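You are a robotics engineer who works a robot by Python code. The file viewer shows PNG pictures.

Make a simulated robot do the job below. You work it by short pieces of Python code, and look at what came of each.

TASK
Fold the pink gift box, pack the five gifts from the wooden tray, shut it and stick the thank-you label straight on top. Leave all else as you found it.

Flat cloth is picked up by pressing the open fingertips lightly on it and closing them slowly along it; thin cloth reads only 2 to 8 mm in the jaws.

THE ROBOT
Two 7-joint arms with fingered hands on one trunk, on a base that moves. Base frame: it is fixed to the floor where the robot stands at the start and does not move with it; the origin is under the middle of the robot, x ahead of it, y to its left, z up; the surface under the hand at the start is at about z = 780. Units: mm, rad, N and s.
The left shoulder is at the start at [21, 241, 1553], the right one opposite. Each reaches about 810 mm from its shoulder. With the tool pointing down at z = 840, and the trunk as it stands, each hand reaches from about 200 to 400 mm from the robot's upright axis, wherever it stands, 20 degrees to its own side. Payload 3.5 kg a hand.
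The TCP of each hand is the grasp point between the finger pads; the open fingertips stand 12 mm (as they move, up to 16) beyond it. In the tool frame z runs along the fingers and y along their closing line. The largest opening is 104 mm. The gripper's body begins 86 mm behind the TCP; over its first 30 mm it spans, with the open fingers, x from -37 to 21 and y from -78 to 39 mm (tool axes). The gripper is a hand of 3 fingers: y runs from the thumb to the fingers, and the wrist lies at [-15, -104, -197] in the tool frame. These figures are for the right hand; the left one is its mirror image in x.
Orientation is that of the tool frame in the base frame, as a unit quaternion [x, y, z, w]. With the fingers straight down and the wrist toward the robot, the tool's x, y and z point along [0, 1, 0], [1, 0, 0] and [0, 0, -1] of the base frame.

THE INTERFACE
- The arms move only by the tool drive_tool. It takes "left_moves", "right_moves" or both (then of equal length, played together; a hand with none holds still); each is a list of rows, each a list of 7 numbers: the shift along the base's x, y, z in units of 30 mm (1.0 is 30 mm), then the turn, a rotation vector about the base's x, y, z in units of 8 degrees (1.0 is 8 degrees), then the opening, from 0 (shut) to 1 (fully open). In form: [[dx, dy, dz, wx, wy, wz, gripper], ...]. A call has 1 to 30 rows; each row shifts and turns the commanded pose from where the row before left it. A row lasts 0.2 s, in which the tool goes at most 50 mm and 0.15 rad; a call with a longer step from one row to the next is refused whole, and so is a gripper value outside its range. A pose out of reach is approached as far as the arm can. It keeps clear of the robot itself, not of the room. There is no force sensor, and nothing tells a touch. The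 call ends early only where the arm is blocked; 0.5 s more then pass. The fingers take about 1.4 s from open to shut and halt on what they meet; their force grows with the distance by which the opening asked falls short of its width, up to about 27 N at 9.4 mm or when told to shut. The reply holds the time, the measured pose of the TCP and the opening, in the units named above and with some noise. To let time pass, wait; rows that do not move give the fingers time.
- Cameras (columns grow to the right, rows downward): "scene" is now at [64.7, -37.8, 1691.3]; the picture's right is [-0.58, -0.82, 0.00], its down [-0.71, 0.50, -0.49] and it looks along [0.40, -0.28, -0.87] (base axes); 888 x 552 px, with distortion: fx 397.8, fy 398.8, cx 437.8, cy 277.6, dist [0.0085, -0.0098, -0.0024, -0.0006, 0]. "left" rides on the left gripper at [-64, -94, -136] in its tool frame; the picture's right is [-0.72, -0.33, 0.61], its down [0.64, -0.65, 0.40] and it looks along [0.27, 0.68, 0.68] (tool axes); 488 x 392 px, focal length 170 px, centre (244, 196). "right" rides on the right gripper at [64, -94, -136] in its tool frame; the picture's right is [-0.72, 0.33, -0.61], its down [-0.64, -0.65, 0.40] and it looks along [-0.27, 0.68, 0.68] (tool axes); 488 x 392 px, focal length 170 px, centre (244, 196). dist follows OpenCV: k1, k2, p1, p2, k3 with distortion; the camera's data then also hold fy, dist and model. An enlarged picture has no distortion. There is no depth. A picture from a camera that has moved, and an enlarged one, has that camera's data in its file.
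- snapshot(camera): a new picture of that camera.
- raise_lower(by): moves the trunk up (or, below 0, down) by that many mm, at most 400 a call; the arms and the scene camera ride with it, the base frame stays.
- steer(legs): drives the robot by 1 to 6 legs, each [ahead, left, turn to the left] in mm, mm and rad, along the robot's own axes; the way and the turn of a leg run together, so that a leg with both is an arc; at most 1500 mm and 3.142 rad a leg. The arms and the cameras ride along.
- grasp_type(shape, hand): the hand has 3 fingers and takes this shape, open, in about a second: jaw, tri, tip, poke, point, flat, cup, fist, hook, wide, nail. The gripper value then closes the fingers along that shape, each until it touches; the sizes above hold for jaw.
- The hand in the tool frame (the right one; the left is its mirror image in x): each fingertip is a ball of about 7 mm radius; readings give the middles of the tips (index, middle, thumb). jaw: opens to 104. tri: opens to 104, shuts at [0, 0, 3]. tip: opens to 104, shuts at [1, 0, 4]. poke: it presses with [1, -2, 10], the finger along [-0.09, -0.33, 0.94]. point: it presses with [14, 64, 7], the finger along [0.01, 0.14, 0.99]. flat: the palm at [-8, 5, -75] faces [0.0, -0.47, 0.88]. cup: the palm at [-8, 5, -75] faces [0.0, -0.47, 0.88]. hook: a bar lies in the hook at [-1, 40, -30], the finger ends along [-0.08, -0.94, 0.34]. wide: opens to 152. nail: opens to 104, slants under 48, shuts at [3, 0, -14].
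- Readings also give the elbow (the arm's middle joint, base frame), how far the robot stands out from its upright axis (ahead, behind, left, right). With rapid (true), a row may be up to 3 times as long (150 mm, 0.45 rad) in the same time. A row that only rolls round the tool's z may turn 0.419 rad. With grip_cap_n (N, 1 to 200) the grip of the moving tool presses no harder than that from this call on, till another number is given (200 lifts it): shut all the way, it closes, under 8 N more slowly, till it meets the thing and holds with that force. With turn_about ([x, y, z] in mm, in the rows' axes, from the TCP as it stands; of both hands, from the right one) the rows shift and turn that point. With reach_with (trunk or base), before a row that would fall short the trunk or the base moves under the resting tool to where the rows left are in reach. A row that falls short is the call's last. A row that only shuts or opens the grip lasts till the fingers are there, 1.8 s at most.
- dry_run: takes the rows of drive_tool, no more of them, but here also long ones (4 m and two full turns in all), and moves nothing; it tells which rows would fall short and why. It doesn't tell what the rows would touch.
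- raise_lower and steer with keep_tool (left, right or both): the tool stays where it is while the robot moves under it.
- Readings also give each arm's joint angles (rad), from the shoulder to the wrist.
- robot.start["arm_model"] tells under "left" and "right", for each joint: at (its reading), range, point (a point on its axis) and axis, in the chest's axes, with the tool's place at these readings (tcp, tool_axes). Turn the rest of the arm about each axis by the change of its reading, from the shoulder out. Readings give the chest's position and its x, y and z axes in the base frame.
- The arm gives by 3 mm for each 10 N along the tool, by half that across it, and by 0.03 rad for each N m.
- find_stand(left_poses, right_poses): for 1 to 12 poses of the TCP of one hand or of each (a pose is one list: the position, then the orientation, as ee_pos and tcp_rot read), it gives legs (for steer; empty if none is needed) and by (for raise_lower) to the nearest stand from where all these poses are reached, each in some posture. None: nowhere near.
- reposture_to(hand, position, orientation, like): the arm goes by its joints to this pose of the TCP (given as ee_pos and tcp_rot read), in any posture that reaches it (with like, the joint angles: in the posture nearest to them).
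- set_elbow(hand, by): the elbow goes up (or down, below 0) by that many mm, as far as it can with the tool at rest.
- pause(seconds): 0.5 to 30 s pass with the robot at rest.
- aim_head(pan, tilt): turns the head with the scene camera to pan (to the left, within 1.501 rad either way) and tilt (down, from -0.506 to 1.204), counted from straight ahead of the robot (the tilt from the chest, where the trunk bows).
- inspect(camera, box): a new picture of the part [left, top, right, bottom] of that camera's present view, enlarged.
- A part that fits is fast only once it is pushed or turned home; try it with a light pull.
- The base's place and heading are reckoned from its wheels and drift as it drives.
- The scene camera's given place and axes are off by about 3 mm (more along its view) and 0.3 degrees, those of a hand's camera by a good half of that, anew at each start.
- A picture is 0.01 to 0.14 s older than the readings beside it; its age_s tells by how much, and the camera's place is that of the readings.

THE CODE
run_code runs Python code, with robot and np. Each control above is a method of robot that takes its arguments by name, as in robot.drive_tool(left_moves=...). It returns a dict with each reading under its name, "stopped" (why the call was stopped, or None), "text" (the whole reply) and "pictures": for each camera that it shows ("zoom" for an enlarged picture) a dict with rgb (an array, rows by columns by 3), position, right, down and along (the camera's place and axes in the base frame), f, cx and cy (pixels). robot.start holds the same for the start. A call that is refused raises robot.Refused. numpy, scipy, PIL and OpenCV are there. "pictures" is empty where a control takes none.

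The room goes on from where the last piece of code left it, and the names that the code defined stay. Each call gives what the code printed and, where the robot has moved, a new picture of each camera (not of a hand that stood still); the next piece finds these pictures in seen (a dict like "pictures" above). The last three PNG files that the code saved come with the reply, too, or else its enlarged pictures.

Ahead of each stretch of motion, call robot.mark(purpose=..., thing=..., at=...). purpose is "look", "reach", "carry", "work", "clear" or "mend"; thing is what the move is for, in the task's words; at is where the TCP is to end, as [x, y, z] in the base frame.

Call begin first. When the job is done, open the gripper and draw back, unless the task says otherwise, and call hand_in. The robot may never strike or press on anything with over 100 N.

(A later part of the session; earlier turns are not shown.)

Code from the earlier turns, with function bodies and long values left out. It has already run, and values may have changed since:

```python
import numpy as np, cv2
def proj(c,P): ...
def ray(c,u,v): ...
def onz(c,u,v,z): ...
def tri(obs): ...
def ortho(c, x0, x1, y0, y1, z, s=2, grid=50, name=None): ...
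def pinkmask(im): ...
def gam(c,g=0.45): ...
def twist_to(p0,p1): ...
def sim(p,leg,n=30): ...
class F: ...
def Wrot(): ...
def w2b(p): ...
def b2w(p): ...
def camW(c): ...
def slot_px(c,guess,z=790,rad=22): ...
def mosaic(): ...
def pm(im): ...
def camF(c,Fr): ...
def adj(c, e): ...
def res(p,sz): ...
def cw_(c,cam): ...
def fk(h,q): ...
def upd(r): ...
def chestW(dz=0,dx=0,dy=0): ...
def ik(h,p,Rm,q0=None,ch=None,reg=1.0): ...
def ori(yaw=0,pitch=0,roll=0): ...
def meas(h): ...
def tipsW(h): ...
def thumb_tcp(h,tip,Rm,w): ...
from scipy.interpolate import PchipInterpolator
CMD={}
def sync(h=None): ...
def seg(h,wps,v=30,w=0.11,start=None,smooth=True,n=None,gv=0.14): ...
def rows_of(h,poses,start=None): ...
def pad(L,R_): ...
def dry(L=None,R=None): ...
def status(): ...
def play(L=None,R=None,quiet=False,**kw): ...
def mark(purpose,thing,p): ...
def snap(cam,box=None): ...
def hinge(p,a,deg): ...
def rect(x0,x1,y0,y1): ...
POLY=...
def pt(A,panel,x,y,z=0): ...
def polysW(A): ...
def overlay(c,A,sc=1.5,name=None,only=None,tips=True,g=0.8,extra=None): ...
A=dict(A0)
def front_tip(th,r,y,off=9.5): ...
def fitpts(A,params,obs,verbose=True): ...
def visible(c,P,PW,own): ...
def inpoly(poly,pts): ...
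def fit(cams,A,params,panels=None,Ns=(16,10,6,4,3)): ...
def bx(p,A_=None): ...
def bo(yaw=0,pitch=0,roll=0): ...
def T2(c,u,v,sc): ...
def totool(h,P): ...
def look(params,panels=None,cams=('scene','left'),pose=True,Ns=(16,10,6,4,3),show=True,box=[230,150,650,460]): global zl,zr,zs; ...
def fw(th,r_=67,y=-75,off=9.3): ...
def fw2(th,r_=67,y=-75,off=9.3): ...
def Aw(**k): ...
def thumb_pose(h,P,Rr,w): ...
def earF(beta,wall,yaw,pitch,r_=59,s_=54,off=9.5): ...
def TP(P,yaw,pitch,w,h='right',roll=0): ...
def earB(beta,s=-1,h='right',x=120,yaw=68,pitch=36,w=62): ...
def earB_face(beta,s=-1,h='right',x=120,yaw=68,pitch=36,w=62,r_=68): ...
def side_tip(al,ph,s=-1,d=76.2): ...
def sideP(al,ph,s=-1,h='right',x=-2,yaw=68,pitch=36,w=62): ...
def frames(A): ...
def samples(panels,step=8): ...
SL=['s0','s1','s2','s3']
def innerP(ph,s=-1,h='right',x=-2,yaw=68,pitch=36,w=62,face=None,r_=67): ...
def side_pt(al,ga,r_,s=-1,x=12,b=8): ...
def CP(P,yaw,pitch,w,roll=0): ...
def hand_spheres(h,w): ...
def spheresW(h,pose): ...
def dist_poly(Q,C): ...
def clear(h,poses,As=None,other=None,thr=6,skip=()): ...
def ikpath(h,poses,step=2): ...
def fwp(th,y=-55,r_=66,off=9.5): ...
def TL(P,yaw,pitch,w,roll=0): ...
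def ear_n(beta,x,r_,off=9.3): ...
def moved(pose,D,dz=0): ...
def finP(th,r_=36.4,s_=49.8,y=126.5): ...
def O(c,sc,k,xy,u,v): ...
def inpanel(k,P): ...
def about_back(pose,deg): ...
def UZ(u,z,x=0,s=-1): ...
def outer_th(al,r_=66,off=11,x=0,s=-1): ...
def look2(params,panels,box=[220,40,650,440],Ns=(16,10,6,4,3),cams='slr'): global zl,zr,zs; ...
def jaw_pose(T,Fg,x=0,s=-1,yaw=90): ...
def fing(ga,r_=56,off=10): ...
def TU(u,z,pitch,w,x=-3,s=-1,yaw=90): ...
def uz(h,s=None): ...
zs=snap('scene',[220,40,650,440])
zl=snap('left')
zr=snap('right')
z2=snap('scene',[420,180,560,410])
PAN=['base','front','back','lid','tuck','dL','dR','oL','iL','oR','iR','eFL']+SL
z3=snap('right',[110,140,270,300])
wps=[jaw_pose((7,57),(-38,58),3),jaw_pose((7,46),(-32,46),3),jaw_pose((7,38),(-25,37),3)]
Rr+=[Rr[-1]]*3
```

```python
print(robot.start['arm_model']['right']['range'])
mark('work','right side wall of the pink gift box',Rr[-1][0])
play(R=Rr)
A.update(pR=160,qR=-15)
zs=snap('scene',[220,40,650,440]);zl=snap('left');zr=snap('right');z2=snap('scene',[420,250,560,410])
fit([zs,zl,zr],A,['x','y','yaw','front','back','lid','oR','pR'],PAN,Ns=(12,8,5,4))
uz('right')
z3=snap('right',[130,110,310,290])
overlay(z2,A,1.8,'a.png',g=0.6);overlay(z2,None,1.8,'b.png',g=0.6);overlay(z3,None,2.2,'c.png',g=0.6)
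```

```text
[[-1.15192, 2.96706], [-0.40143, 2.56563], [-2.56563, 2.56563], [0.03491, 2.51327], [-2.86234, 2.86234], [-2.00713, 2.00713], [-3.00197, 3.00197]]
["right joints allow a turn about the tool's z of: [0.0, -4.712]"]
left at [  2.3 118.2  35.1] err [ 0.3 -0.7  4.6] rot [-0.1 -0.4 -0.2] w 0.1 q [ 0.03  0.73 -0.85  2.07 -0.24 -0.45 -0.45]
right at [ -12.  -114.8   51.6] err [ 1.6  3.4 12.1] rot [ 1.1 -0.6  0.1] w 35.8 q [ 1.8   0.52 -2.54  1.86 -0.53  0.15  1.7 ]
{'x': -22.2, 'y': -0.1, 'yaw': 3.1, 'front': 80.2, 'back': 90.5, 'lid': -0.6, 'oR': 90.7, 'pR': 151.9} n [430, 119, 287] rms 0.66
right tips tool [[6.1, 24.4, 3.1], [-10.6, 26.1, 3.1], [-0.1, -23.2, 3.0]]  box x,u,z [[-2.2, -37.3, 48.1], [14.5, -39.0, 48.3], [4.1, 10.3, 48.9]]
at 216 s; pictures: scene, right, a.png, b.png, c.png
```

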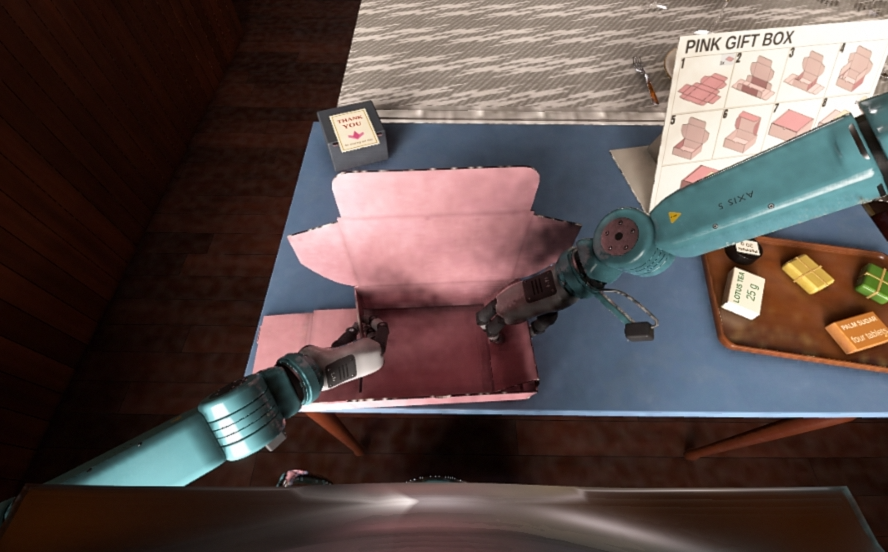

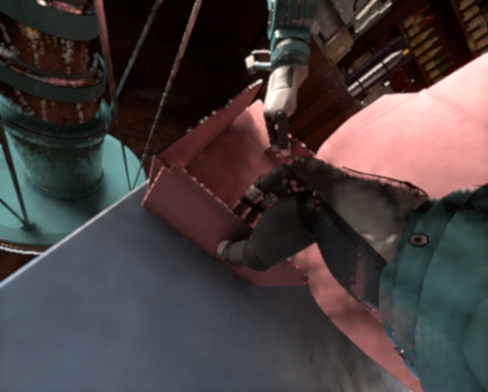

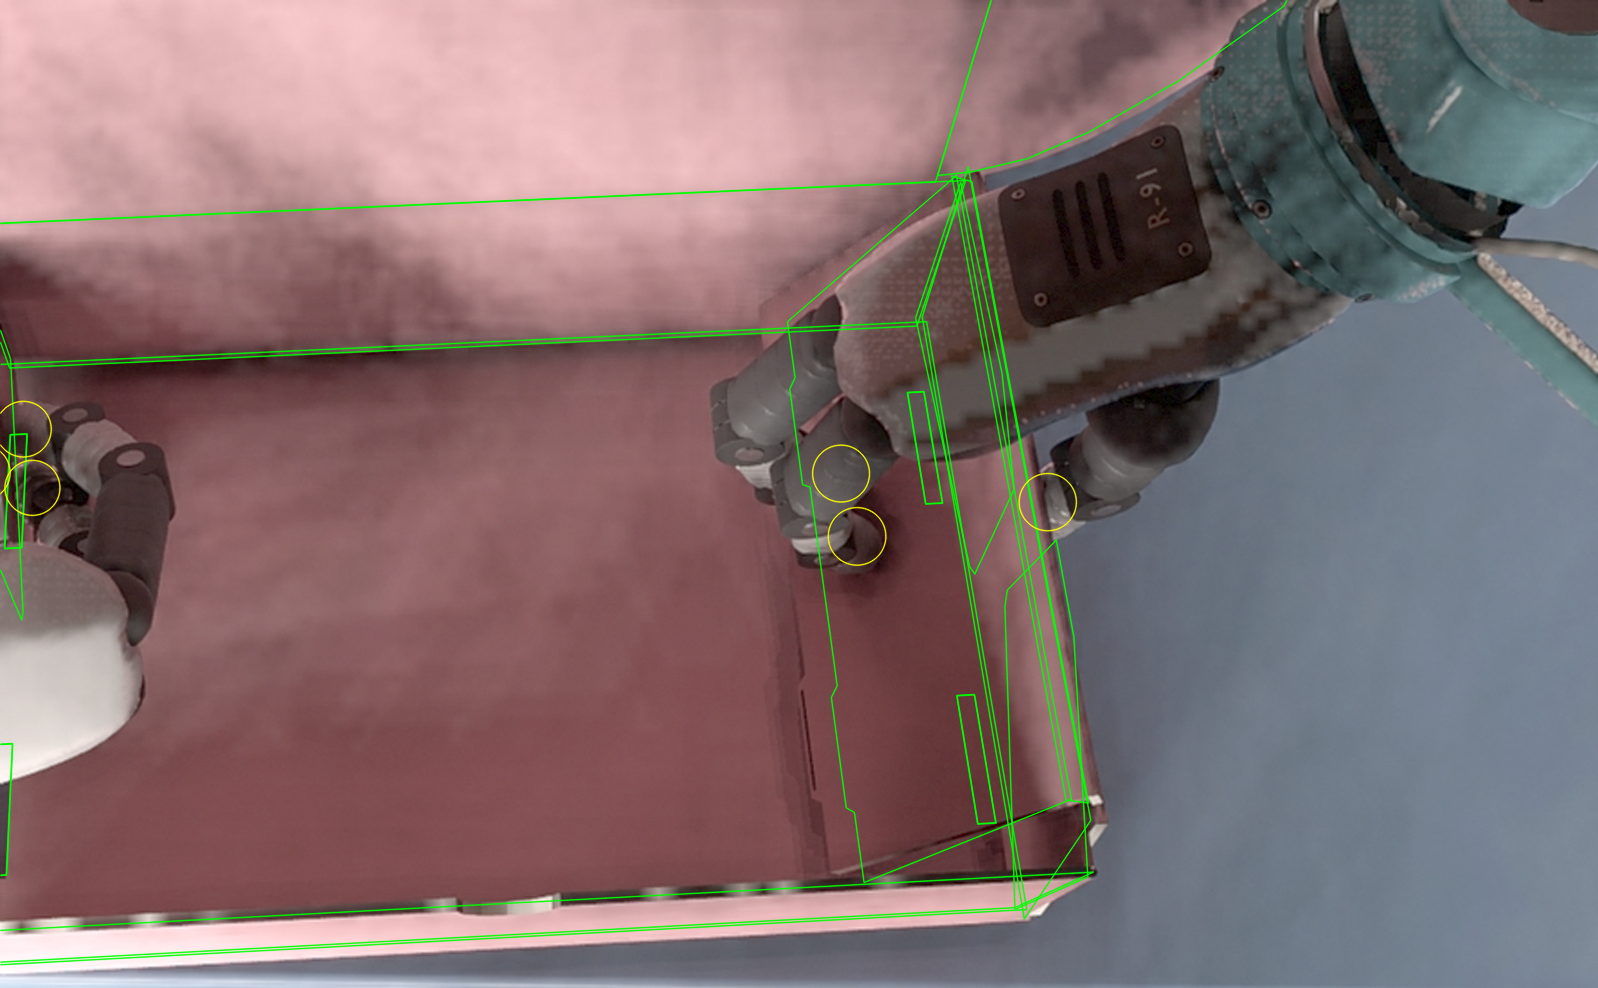

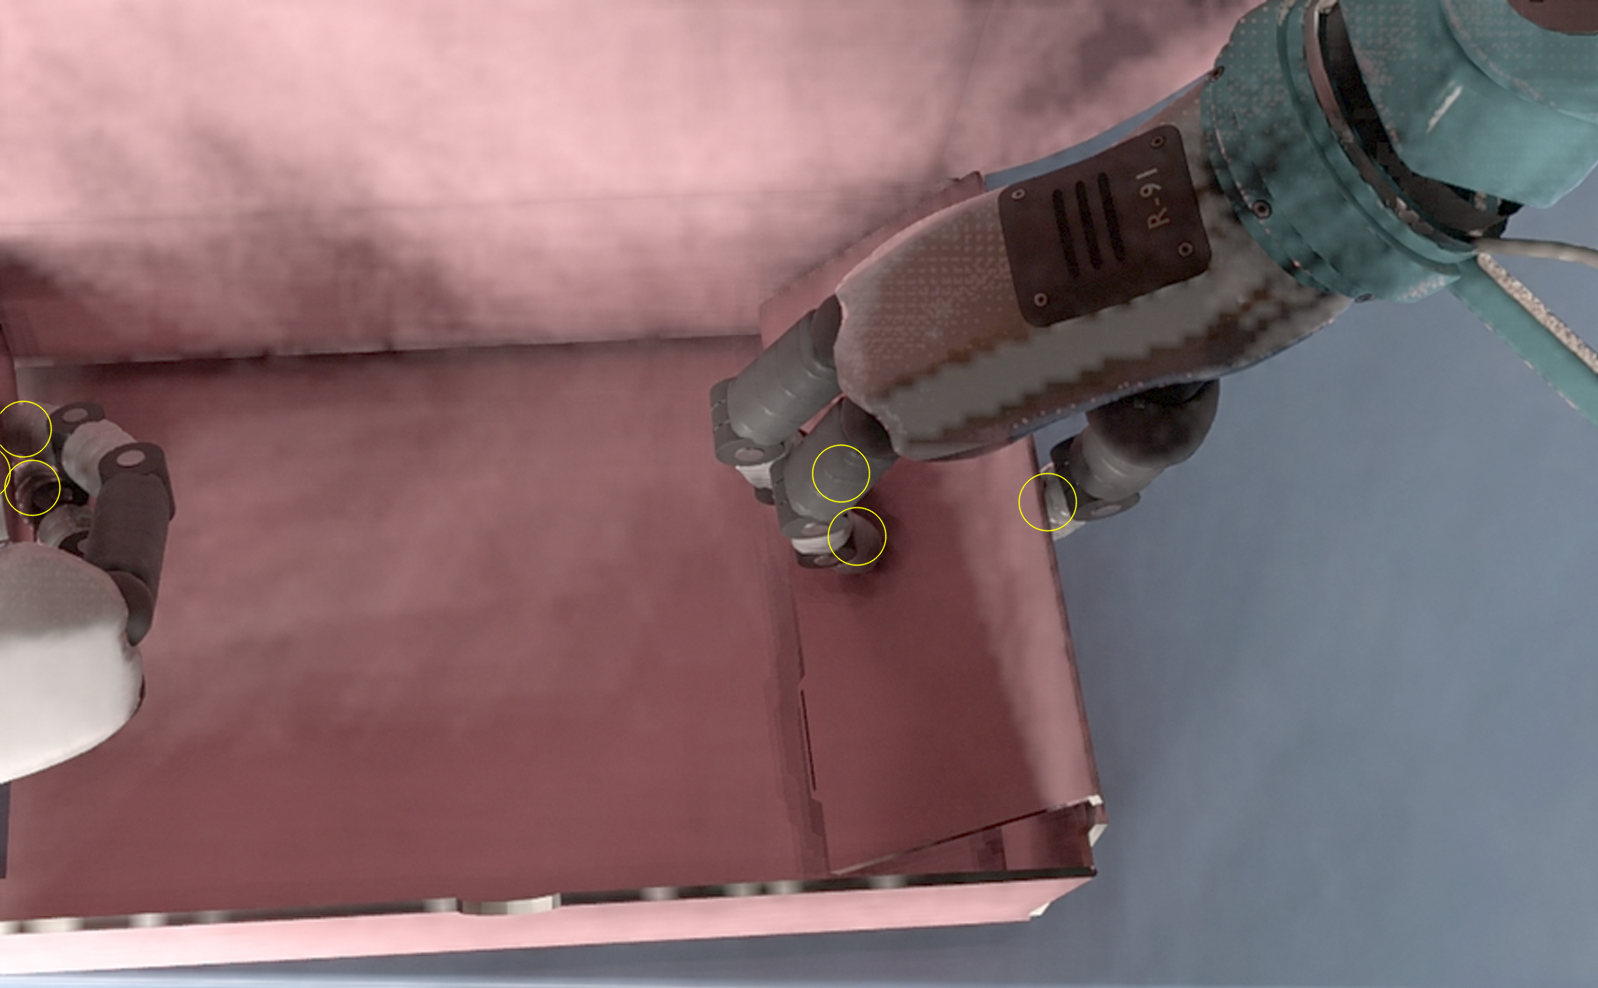

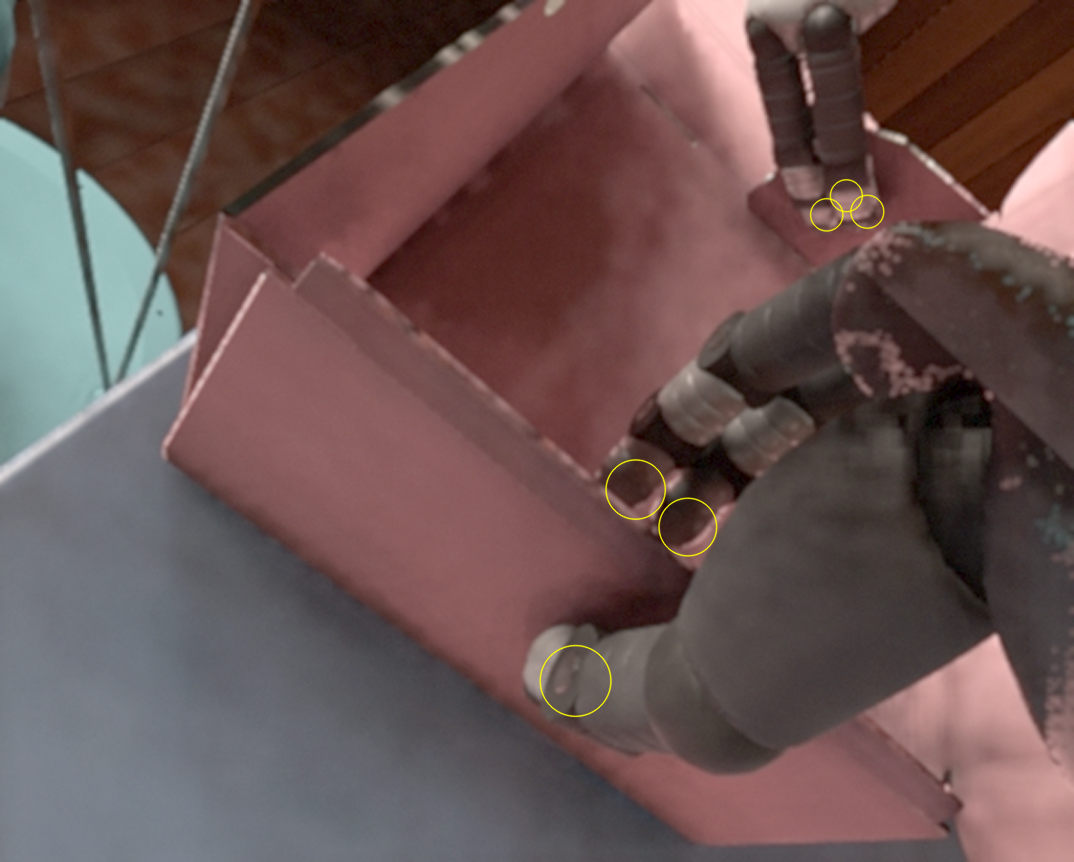

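```python
print(POLY['oR'],POLY['bR'],POLY['iR'],POLY['eFR'],POLY['front'])
z4=snap('right',[145,135,215,205]);z5=snap('scene',[505,355,555,405]);z6=snap('right',[255,235,325,305])
for n,c in zip('abc',(z4,z5,z6)): overlay(c,None,1.6,n+'.png',g=0.55,tips=False)
print(z4['rgb'].shape,z5['rgb'].shape)
```

```text
[(-83, -128), (83, -128), (83, -207), (-83, -207)] [(-79, -207), (79, -207), (79, -213.3), (-79, -213.3)] [(-79, -213.3), (79, -213.3), (76, -289.5), (59, -289.5), (57, -292.5), (29, -292.5), (27, -289.5), (-27, -289.5), (-29, -292.5), (-57, -292.5), (-59, -289.5), (-76, -289.5)] [(-84.5, -125.3), (-84.5, -199), (-88, -202.5), (-141.5, -202.5), (-154, -177.5), (-157, -125.3)] [(-159, -125.3), (-81, -125.3), (-81, 125.3), (-159, 125.3)]
(392, 488, 3) (549, 888, 3)
at 216 s; pictures: a.png, b.png, c.png
```

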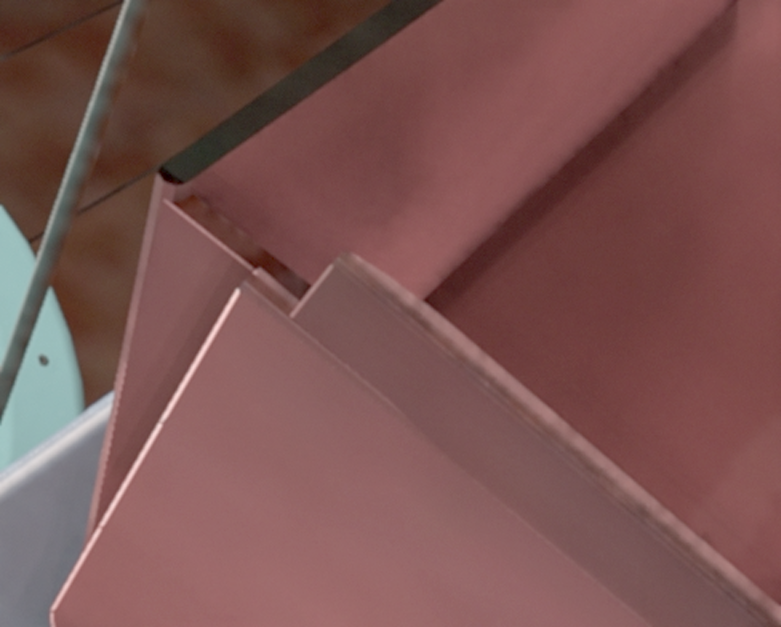

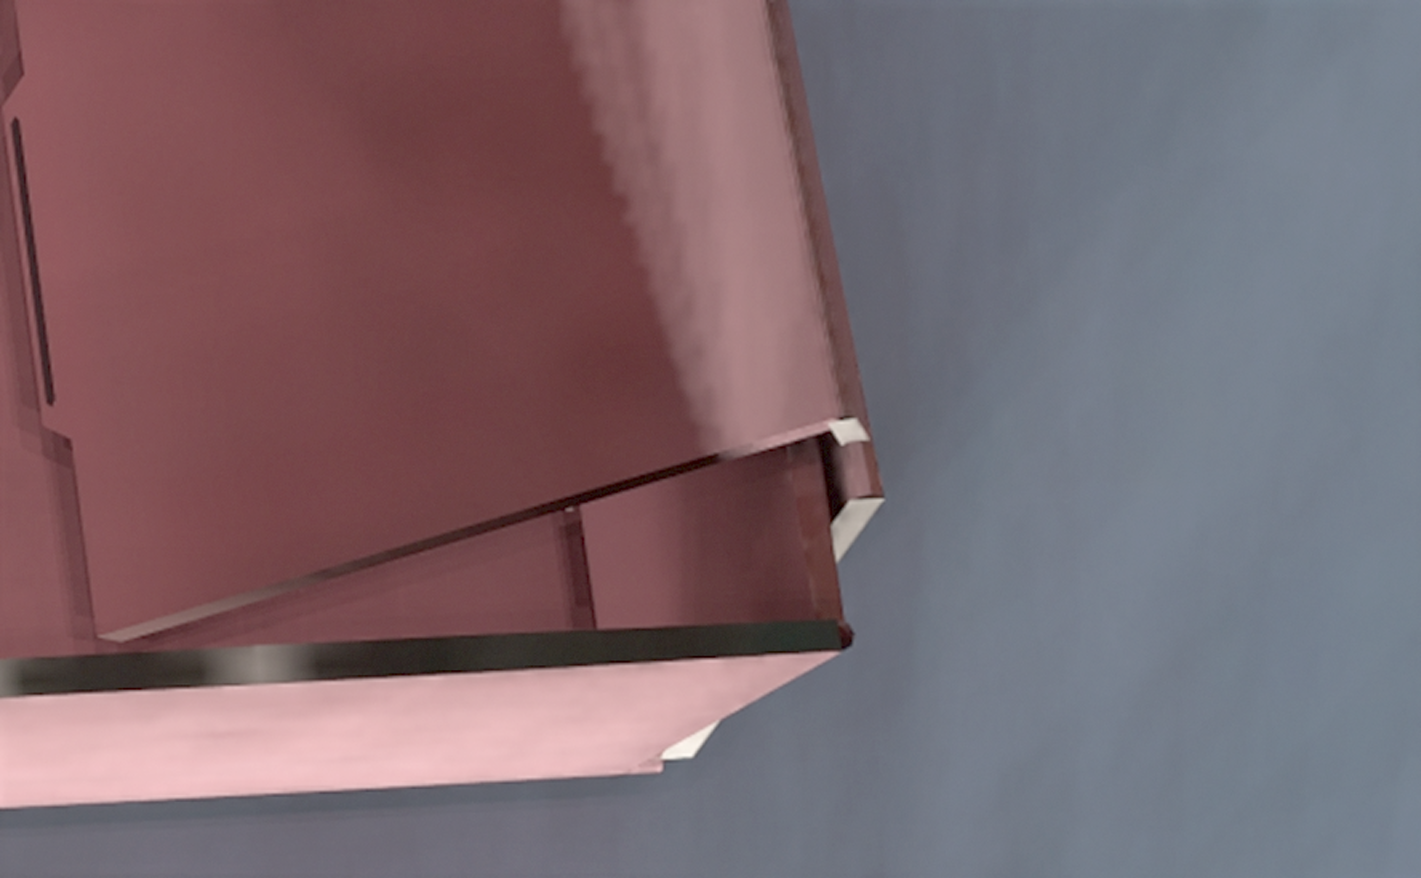

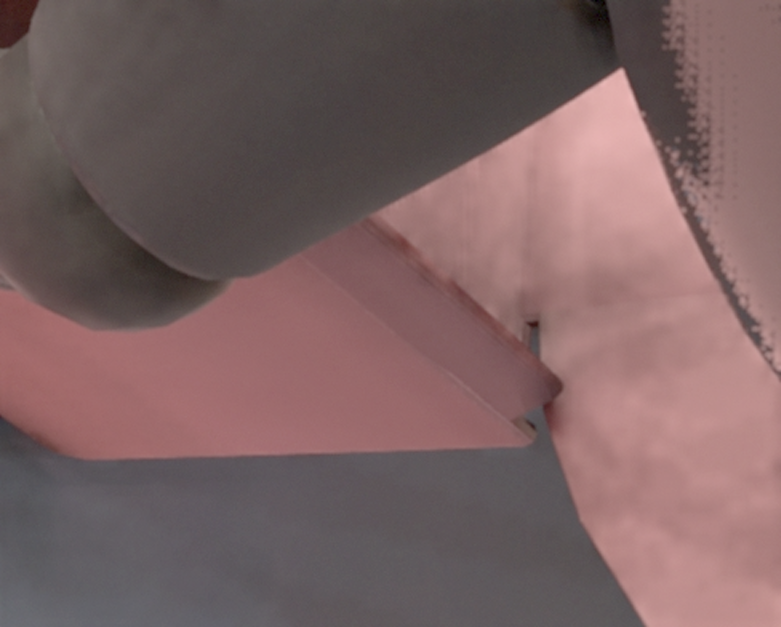

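```python
A.update(oR=90,pR=135,qR=-46)
wps=[jaw_pose((11,50),(-37,52),3),jaw_pose((17,57),(-35,68),3),jaw_pose((23,62),(-31,79),3)]
for w_ in wps: print(w_[0].round(1),round(w_[2]*104,1))
Rr=seg('right',wps,v=7,w=0.08,gv=0.08);Rr+=[Rr[-1]]*2
clear('right',Rr,skip=('iR','oR','bR','eBR','eFR'))
mark('mend','right side wall of the pink gift box',Rr[-1][0])
play(R=Rr,grip_cap_n=200)
A.update(oR=80,pR=118,qR=-44)
zs=snap('scene',[220,40,650,440]);zl=snap('left');zr=snap('right');z2=snap('scene',[420,250,560,410])
fit([zs,zl,zr],A,['x','y','yaw','front','back','lid','oR','pR'],PAN,Ns=(12,8,5,4))
uz('right')
z3=snap('right',[120,130,310,310])
overlay(z2,A,1.8,'a.png',g=0.6);overlay(z2,None,1.8,'b.png',g=0.6);overlay(z3,None,2.2,'c.png',g=0.6)
```

```text
[ -12.9 -114.8   53. ] 33.5
[ -12.7 -119.1   64.5] 38.7
[ -12.4 -124.3   72.4] 42.1
clear right 8 {}
["right joints allow a turn about the tool's z of: [3.316, -4.363]"]
left at [  3.  115.7  34.6] err [ 0.9 -3.2  4.1] rot [-0.2 -0.4 -0. ] w 0.1 q [ 0.03  0.73 -0.85  2.08 -0.24 -0.45 -0.45]
right at [ -12.2 -125.9   72.7] err [ 0.2 -1.6  0.3] rot [-0.  -0.5  0.1] w 42.4 q [ 1.48  0.89 -2.12  1.78 -0.46  0.47  1.34]
{'x': -24.0, 'y': -1.2, 'yaw': 3.0, 'front': 82.6, 'back': 89.5, 'lid': 0.1, 'oR': 83.8, 'pR': 114.8} n [435, 122, 330] rms 0.65
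right tips tool [[5.9, 27.7, 3.2], [-11.0, 30.8, 2.8], [0.4, -26.6, 2.8]]  box x,u,z [[-0.8, -30.2, 77.9], [16.1, -33.1, 79.3], [5.1, 21.7, 62.1]]
at 218 s; pictures: scene, right, a.png, b.png, c.png
```

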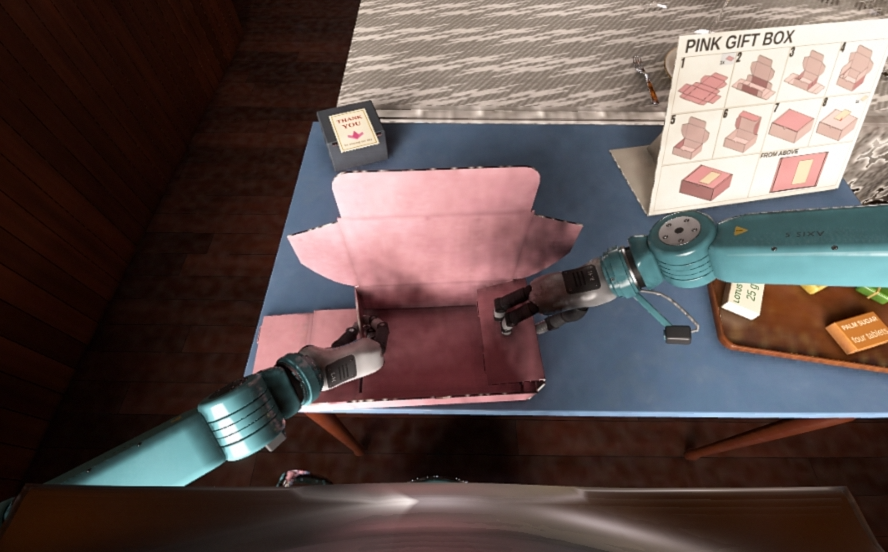

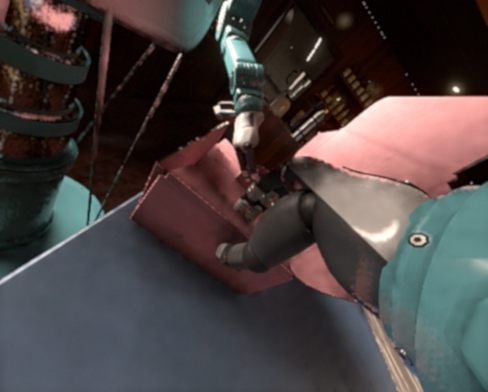

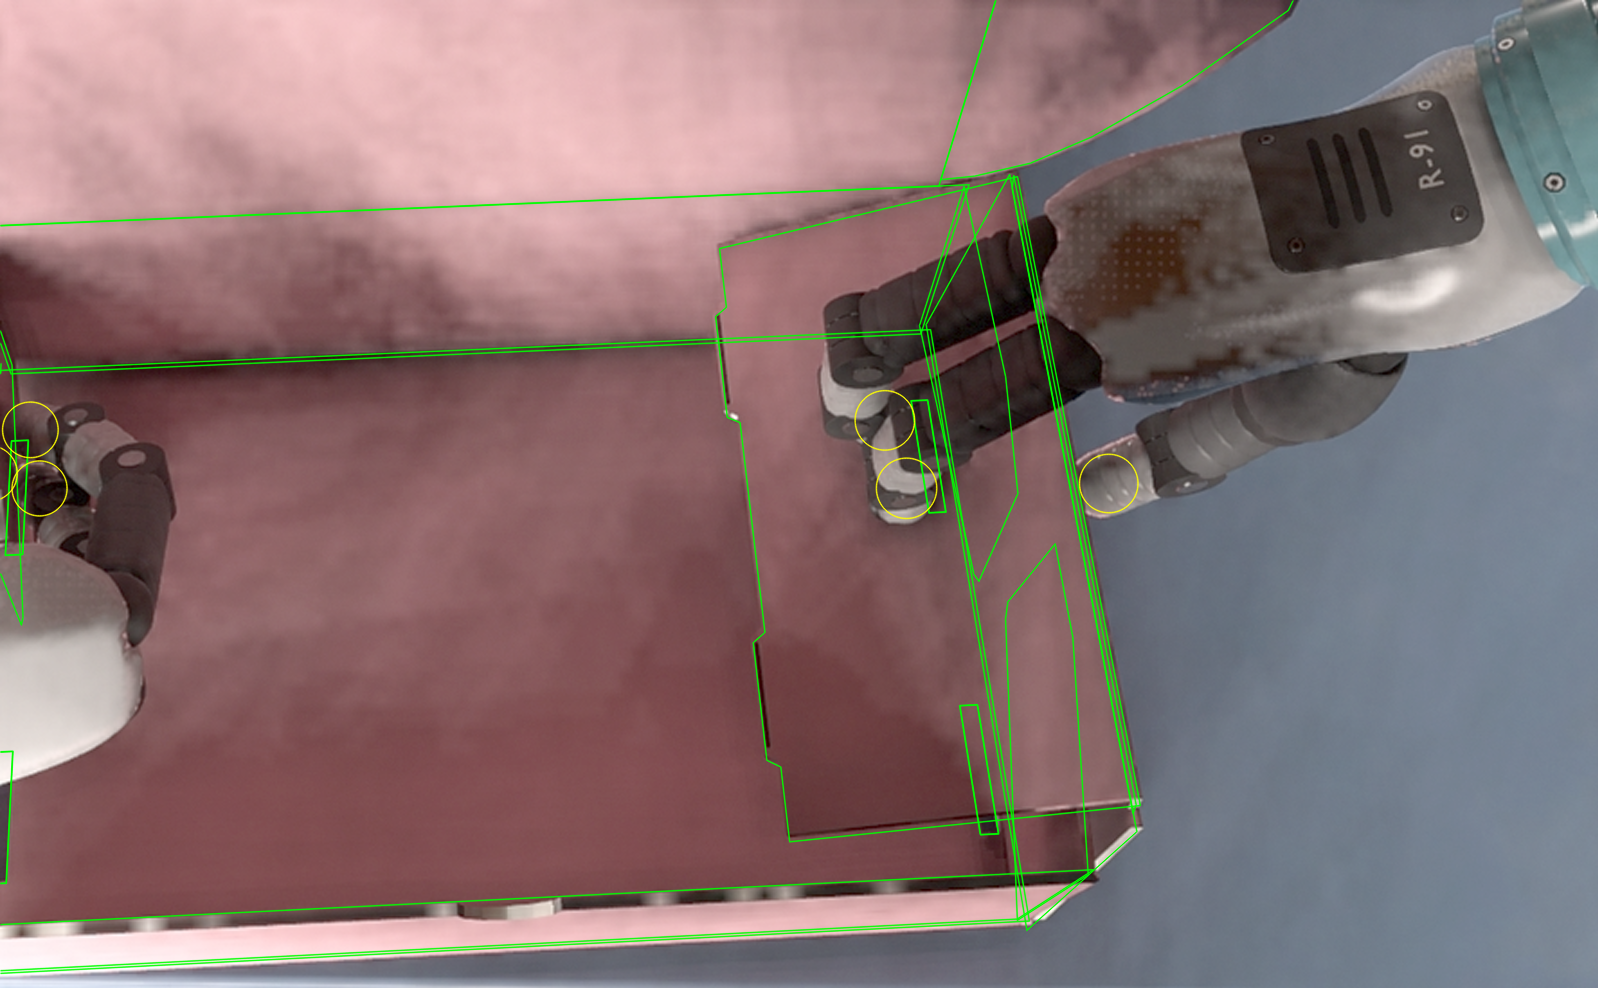

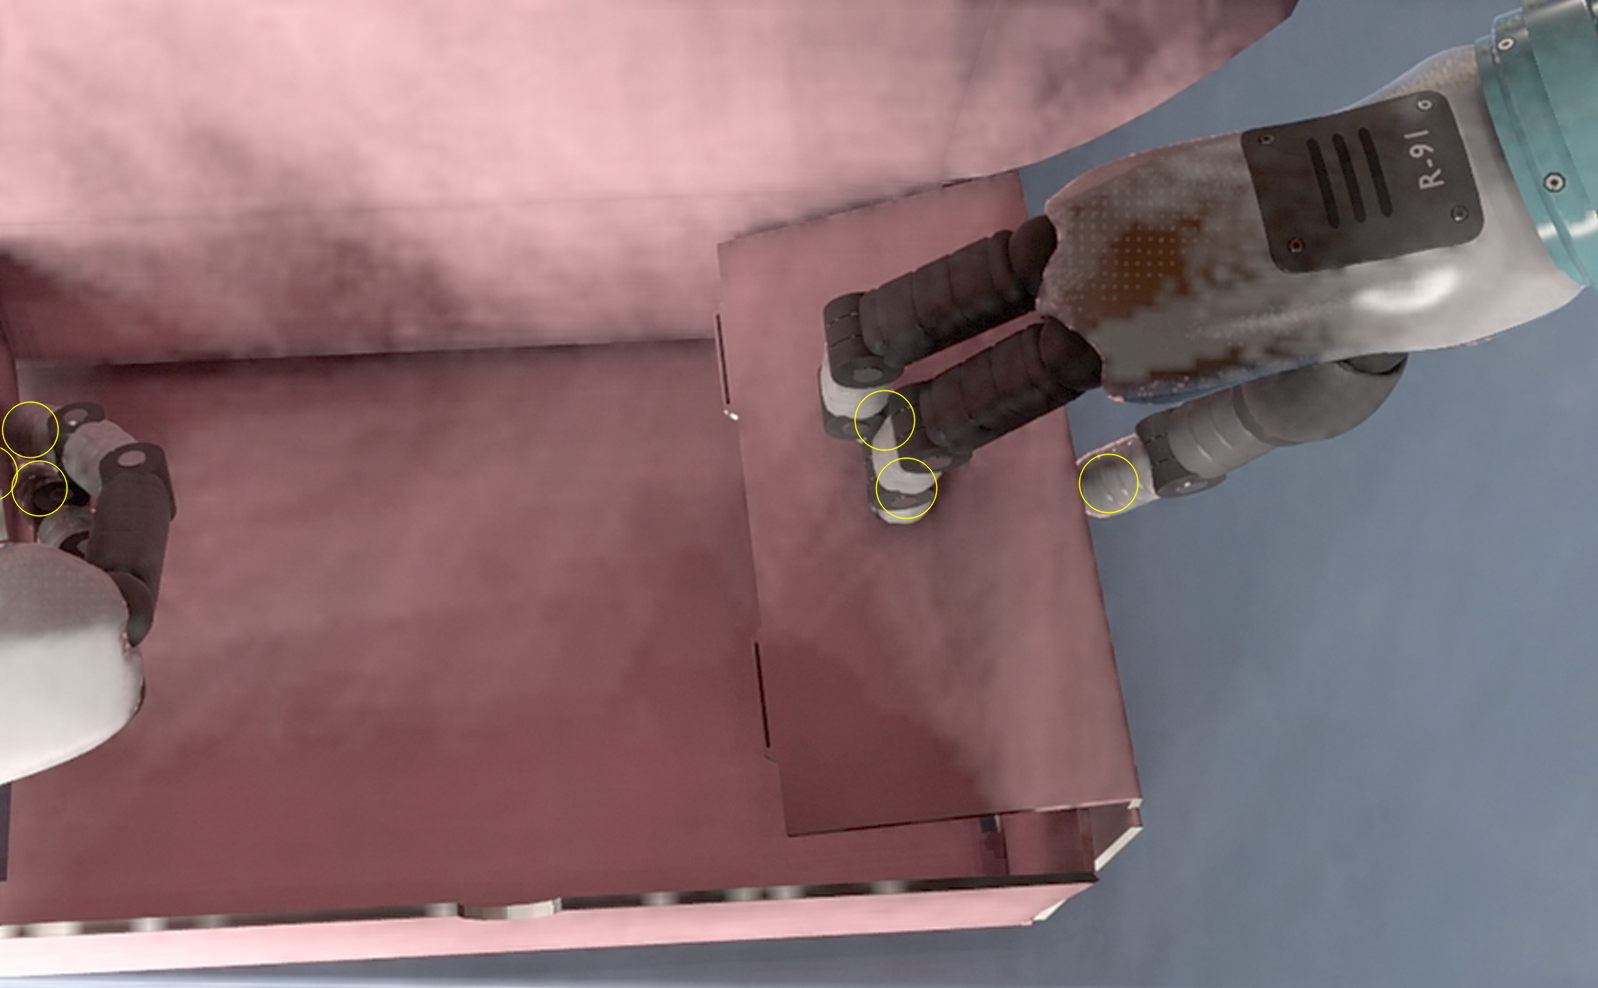

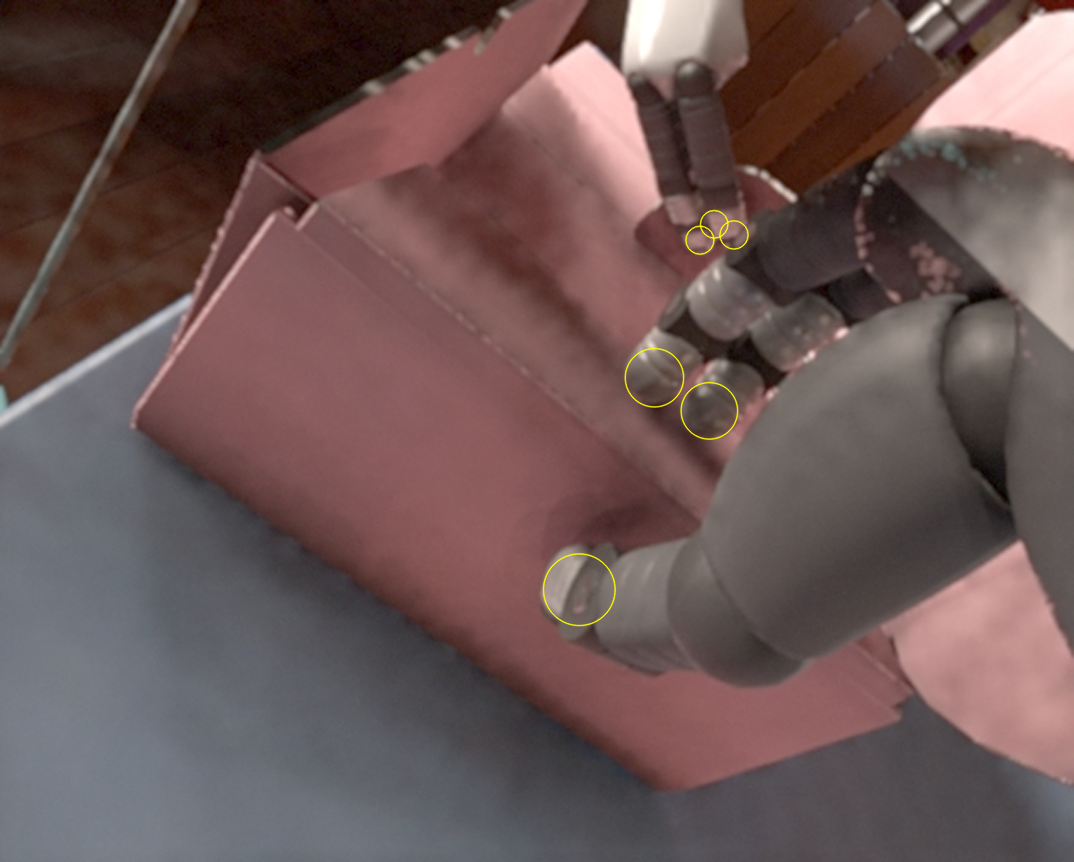

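```python
ml=meas('left');ml=(ml[0],ml[1],0.0)
for fr in (80,85,90): clear('left',[ml],As=Aw(front=fr),thr=25)
n,C,r_=spheresW('left',ml);Bi=np.linalg.inv(frames(A)['base'])
for a,b,c in zip(n,(np.c_[C,np.ones(len(C))]@Bi.T)[:,:3].round(0),r_): print(a,b,c)
z7=snap('right',[225,95,305,175]);z8=snap('scene',[270,320,390,410])
overlay(z7,None,2,'a.png',g=0.6,tips=False);overlay(z8,None,1.5,'b.png',g=0.7,tips=False);overlay(zl,None,2.2,'c.png',g=0.9,tips=False)
```

```text
clear left 1 {'base': (17.9, 'tip', 0), 'front': (21.2, 'palm2', 0), 'eBL': (-7.5, 'thumb', 0), 'eFL': (10.3, 'cam', 0), 'oL': (23.3, 'thumb', 0), 'table': (21.4, 'tip', 0)}
clear left 1 {'base': (17.9, 'tip', 0), 'front': (14.7, 'palm2', 0), 'eBL': (-7.5, 'thumb', 0), 'eFL': (15.1, 'cam', 0), 'oL': (23.3, 'thumb', 0), 'table': (21.4, 'tip', 0)}
clear left 1 {'base': (17.9, 'tip', 0), 'front': (8.8, 'palm2', 0), 'eBL': (-7.5, 'thumb', 0), 'eFL': (9.9, 'palm2', 0), 'oL': (23.3, 'thumb', 0), 'table': (21.4, 'tip', 0)}
thumb [ 35. 123.  33.] 8.5
thumb2 [ 26. 130.  39.] 9.0
thumbIP [ 17. 137.  45.] 10.5
thumbP [  4. 144.  54.] 11.0
thumbM [ -9. 149.  63.] 14.0
thumbB [-31. 154.  78.] 20.0
tip [ 33. 108.  27.] 8.0
dip [21. 99. 36.] 9.0
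mp [10. 93. 41.] 9.5
pip [-1. 87. 48.] 10.5
prox [-19.  84.  61.] 10.5
mcp [-36.  87.  74.] 13.0
tip [ 43. 109.  41.] 8.0
dip [30. 99. 50.] 9.0
mp [22. 93. 58.] 9.5
pip [11. 87. 66.] 10.5
prox [-7. 84. 78.] 10.5
mcp [-23.  87.  94.] 13.0
palm [-33. 104. 102.] 17.0
palm2 [-43. 128. 111.] 19.0
palm3 [-58. 153. 119.] 24.0
palm [-46. 103.  84.] 17.0
palm2 [-56. 128.  93.] 19.0
palm3 [-66. 153. 108.] 24.0
flange [-80. 177. 130.] 34.0
wrist [-123.  215.  159.] 50.0
cam [-125.  214.   62.] 20.0
brk [-108.  197.   88.] 10.0
at 218 s; pictures: a.png, b.png, c.png
```

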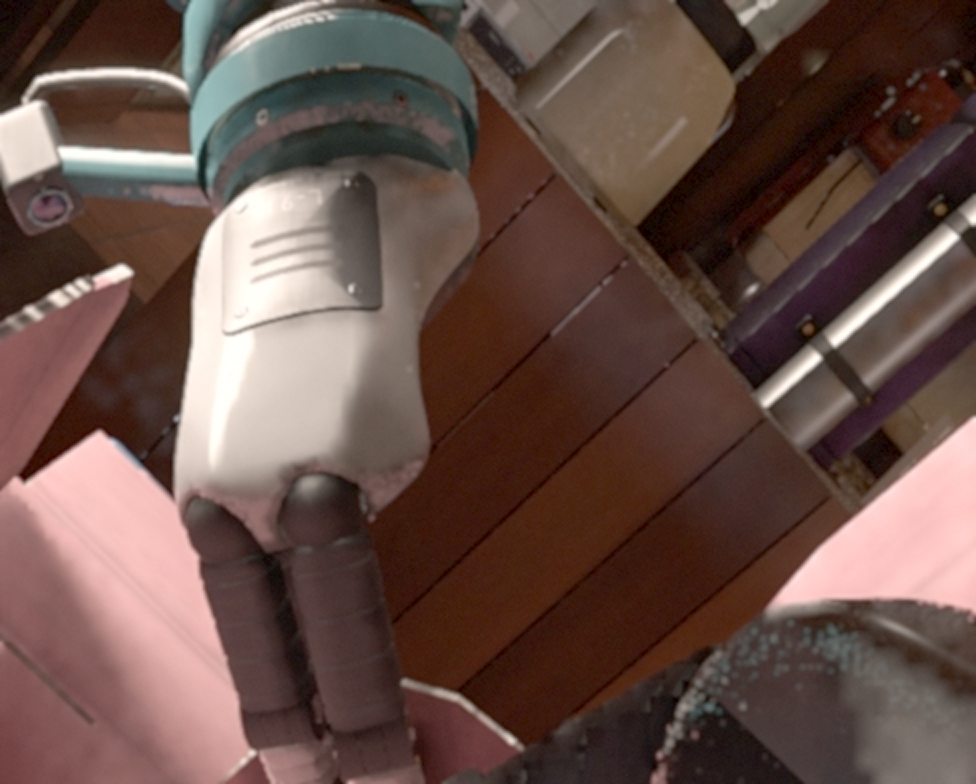

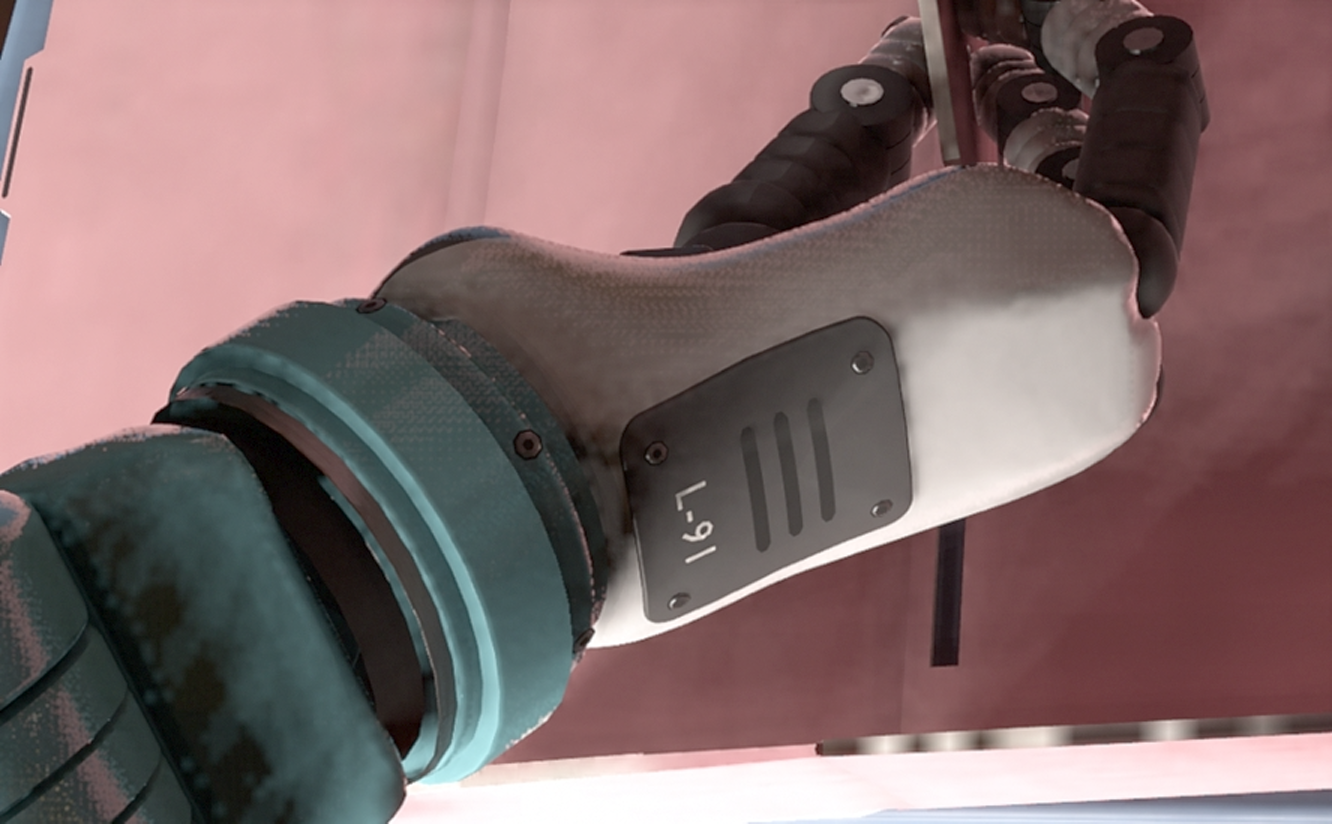

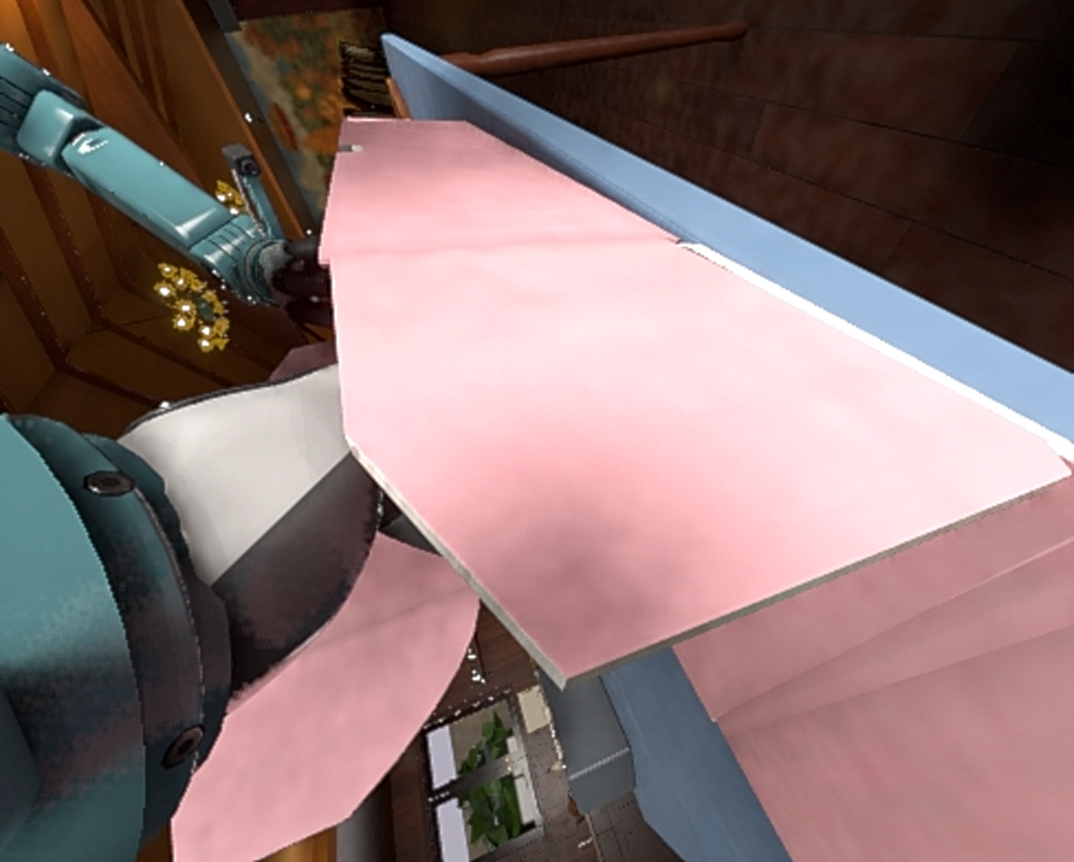

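```python
from scipy.optimize import least_squares
def two(M,T,roll=0,s=-1,fx=-11):
    """pose from a fingertip M and the thumb tip T, both (x,u,z) in the box frame"""
    h='right' if s<0 else 'left';m=1 if s<0 else -1
    Mw=bx(UZ(M[1],M[2],M[0],s));Tw=bx(UZ(T[1],T[2],T[0],s))
    def f(p):
        Rm=bo(p[0],p[1],roll);return Rm@np.array([m*fx,p[2]+14.3,0.8])-(Mw-Tw)
    d=Mw-Tw;p=least_squares(f,[np.degrees(np.arctan2(d[1],d[0]))-A['yaw'],5,np.linalg.norm(d)-14]).x
    Rm=bo(p[0],p[1],roll);two.last=p.round(1)
    return (Mw-Rm@np.array([m*fx,p[2]/2+7,3.3]),Rm,float(np.clip(p[2]/104,0,1)))
def path2(MT,n_each,s=-1,fx=-11):
    K=np.array([[*m,*t,r] for m,t,r in MT],float);ts=np.r_[0,np.cumsum(n_each)]
    Q=PchipInterpolator(ts,K)(np.arange(1,ts[-1]+1));return [two(q[:3],q[3:6],q[6],s,fx) for q in Q]
A.update(front=80,x=-23.3)
uz('right')
S1=[((15.5,-32,79),(4.5,22,62),0),((10,-35,78.3),(-35,27,64),0),((3,-36,78),(-78,28,65),0),((-4,-37,77.6),(-108,9,65),0),((-8,-37,77.6),(-111,-13,64),0),((-8,-37,77.6),(-88,-15,62),0)]
S3=[S1[-1],((-8,-37.5,64),(-88,-15,60),-3),((-8,-34,51),(-88,-15,58),-6),((-8,-27.5,38),(-88,-15,55),-9)]
for m,t,r in S1+S3: p=two(m,t,r);print(two.last,p[0].round(0))
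R1=path2(S1,[5,5,4,3,4]);R3=path2(S3,[3,3,3])
print(CMD['right'][0].round(1),CMD['right'][2]*104)
clear('right',R1,skip=('iR',),thr=10)
dry(R=R1+R3)
```

```text
right tips tool [[5.9, 27.7, 3.2], [-11.0, 30.8, 2.8], [0.4, -26.6, 2.8]]  box x,u,z [[-1.4, -30.3, 77.9], [15.5, -33.2, 79.3], [4.5, 21.6, 62.1]]
[90.  18.3 42.3] [ -12. -125.   73.]
[62.3 11.3 62.8] [ -35. -124.   74.]
[44.4  7.7 89.2] [ -59. -123.   74.]
[29.4  6.8 99.6] [ -76. -113.   74.]
[19.1  7.8 91.8] [ -80. -102.   74.]
[23.  11.3 69.4] [ -69. -101.   73.]
[23.  11.3 69.4] [ -69. -101.   73.]
[23.3  2.9 68.2] [ -68. -100.   65.]
[21.1 -5.2 67.5] [ -68. -102.   57.]
[ 16.7 -12.6  67.7] [ -67. -105.   48.]
[ -12.4 -124.3   72.4] 42.11271941887264
clear right 21 {'oR': (7.3, 'thumb', 0), 'eFR': (-1.7, 'thumb2', 20), 'front': (-9.1, 'thumb2', 20)}
DRY 30 every row is in reach
right fingertips at the last pose, as now bent (base frame): [[641.0, -657.0, 820.0], [657.0, -652.0, 825.0], [653.0, -708.0, 834.0]]
at 218 s; pictures: scene
```

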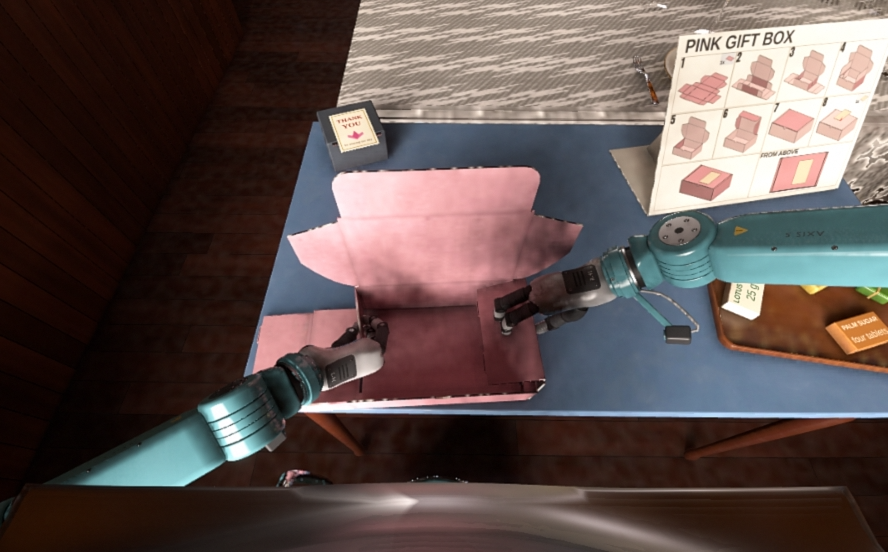

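```python
R1=R1+[R1[-1]]*2
mark('work','front wall of the pink gift box',R1[-1][0])
play(R=R1)
A.update(front=89)
def chk(params=['x','y','yaw','front','back','lid','oR','pR'],box=[420,250,560,410],rb=None,Ns=(12,8,5,4),h='right',pan=None):
    global zs,zl,zr,z2,z3
    zs=snap('scene',[220,40,650,440]);zl=snap('left');zr=snap('right');z2=snap('scene',box)
    if params: fit([zs,zl,zr],A,params,pan or PAN,Ns=Ns)
    uz(h)
    z3=snap(h,rb) if rb else dict(right=zr,left=zl)[h]
    overlay(z2,A,1.5,'a.png',g=0.6);overlay(z2,None,1.5,'b.png',g=0.6);overlay(z3,None,2.2,'c.png',g=0.6)
chk()
```

```text
["right joints allow a turn about the tool's z of: [0.524, -1.222]"]
left at [  3.4 116.2  34.3] err [ 1.3 -2.7  3.8] rot [-0.2 -0.4  0. ] w 0.1 q [ 0.03  0.73 -0.85  2.07 -0.24 -0.45 -0.45]
right at [ -69.1 -101.7   73.4] err [-0.4 -0.9  0.7] rot [-0.4 -0.1 -0. ] w 71.8 q [ 1.16  0.79 -2.1   2.42 -0.23 -1.29  1.63]
{'x': -11.0, 'y': -6.5, 'yaw': 8.2, 'front': 84.9, 'back': 89.8, 'lid': 0.6, 'oR': 95.2, 'pR': 123.5} n [397, 202, 311] rms 0.63
right tips tool [[6.6, 41.5, 3.7], [-11.3, 44.4, 4.6], [-0.7, -42.7, 2.6]]  box x,u,z [[-33.7, -61.0, 77.8], [-25.4, -44.8, 77.6], [-110.4, -28.7, 62.6]]
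at 223 s; pictures: scene, right, a.png, b.png, c.png
```

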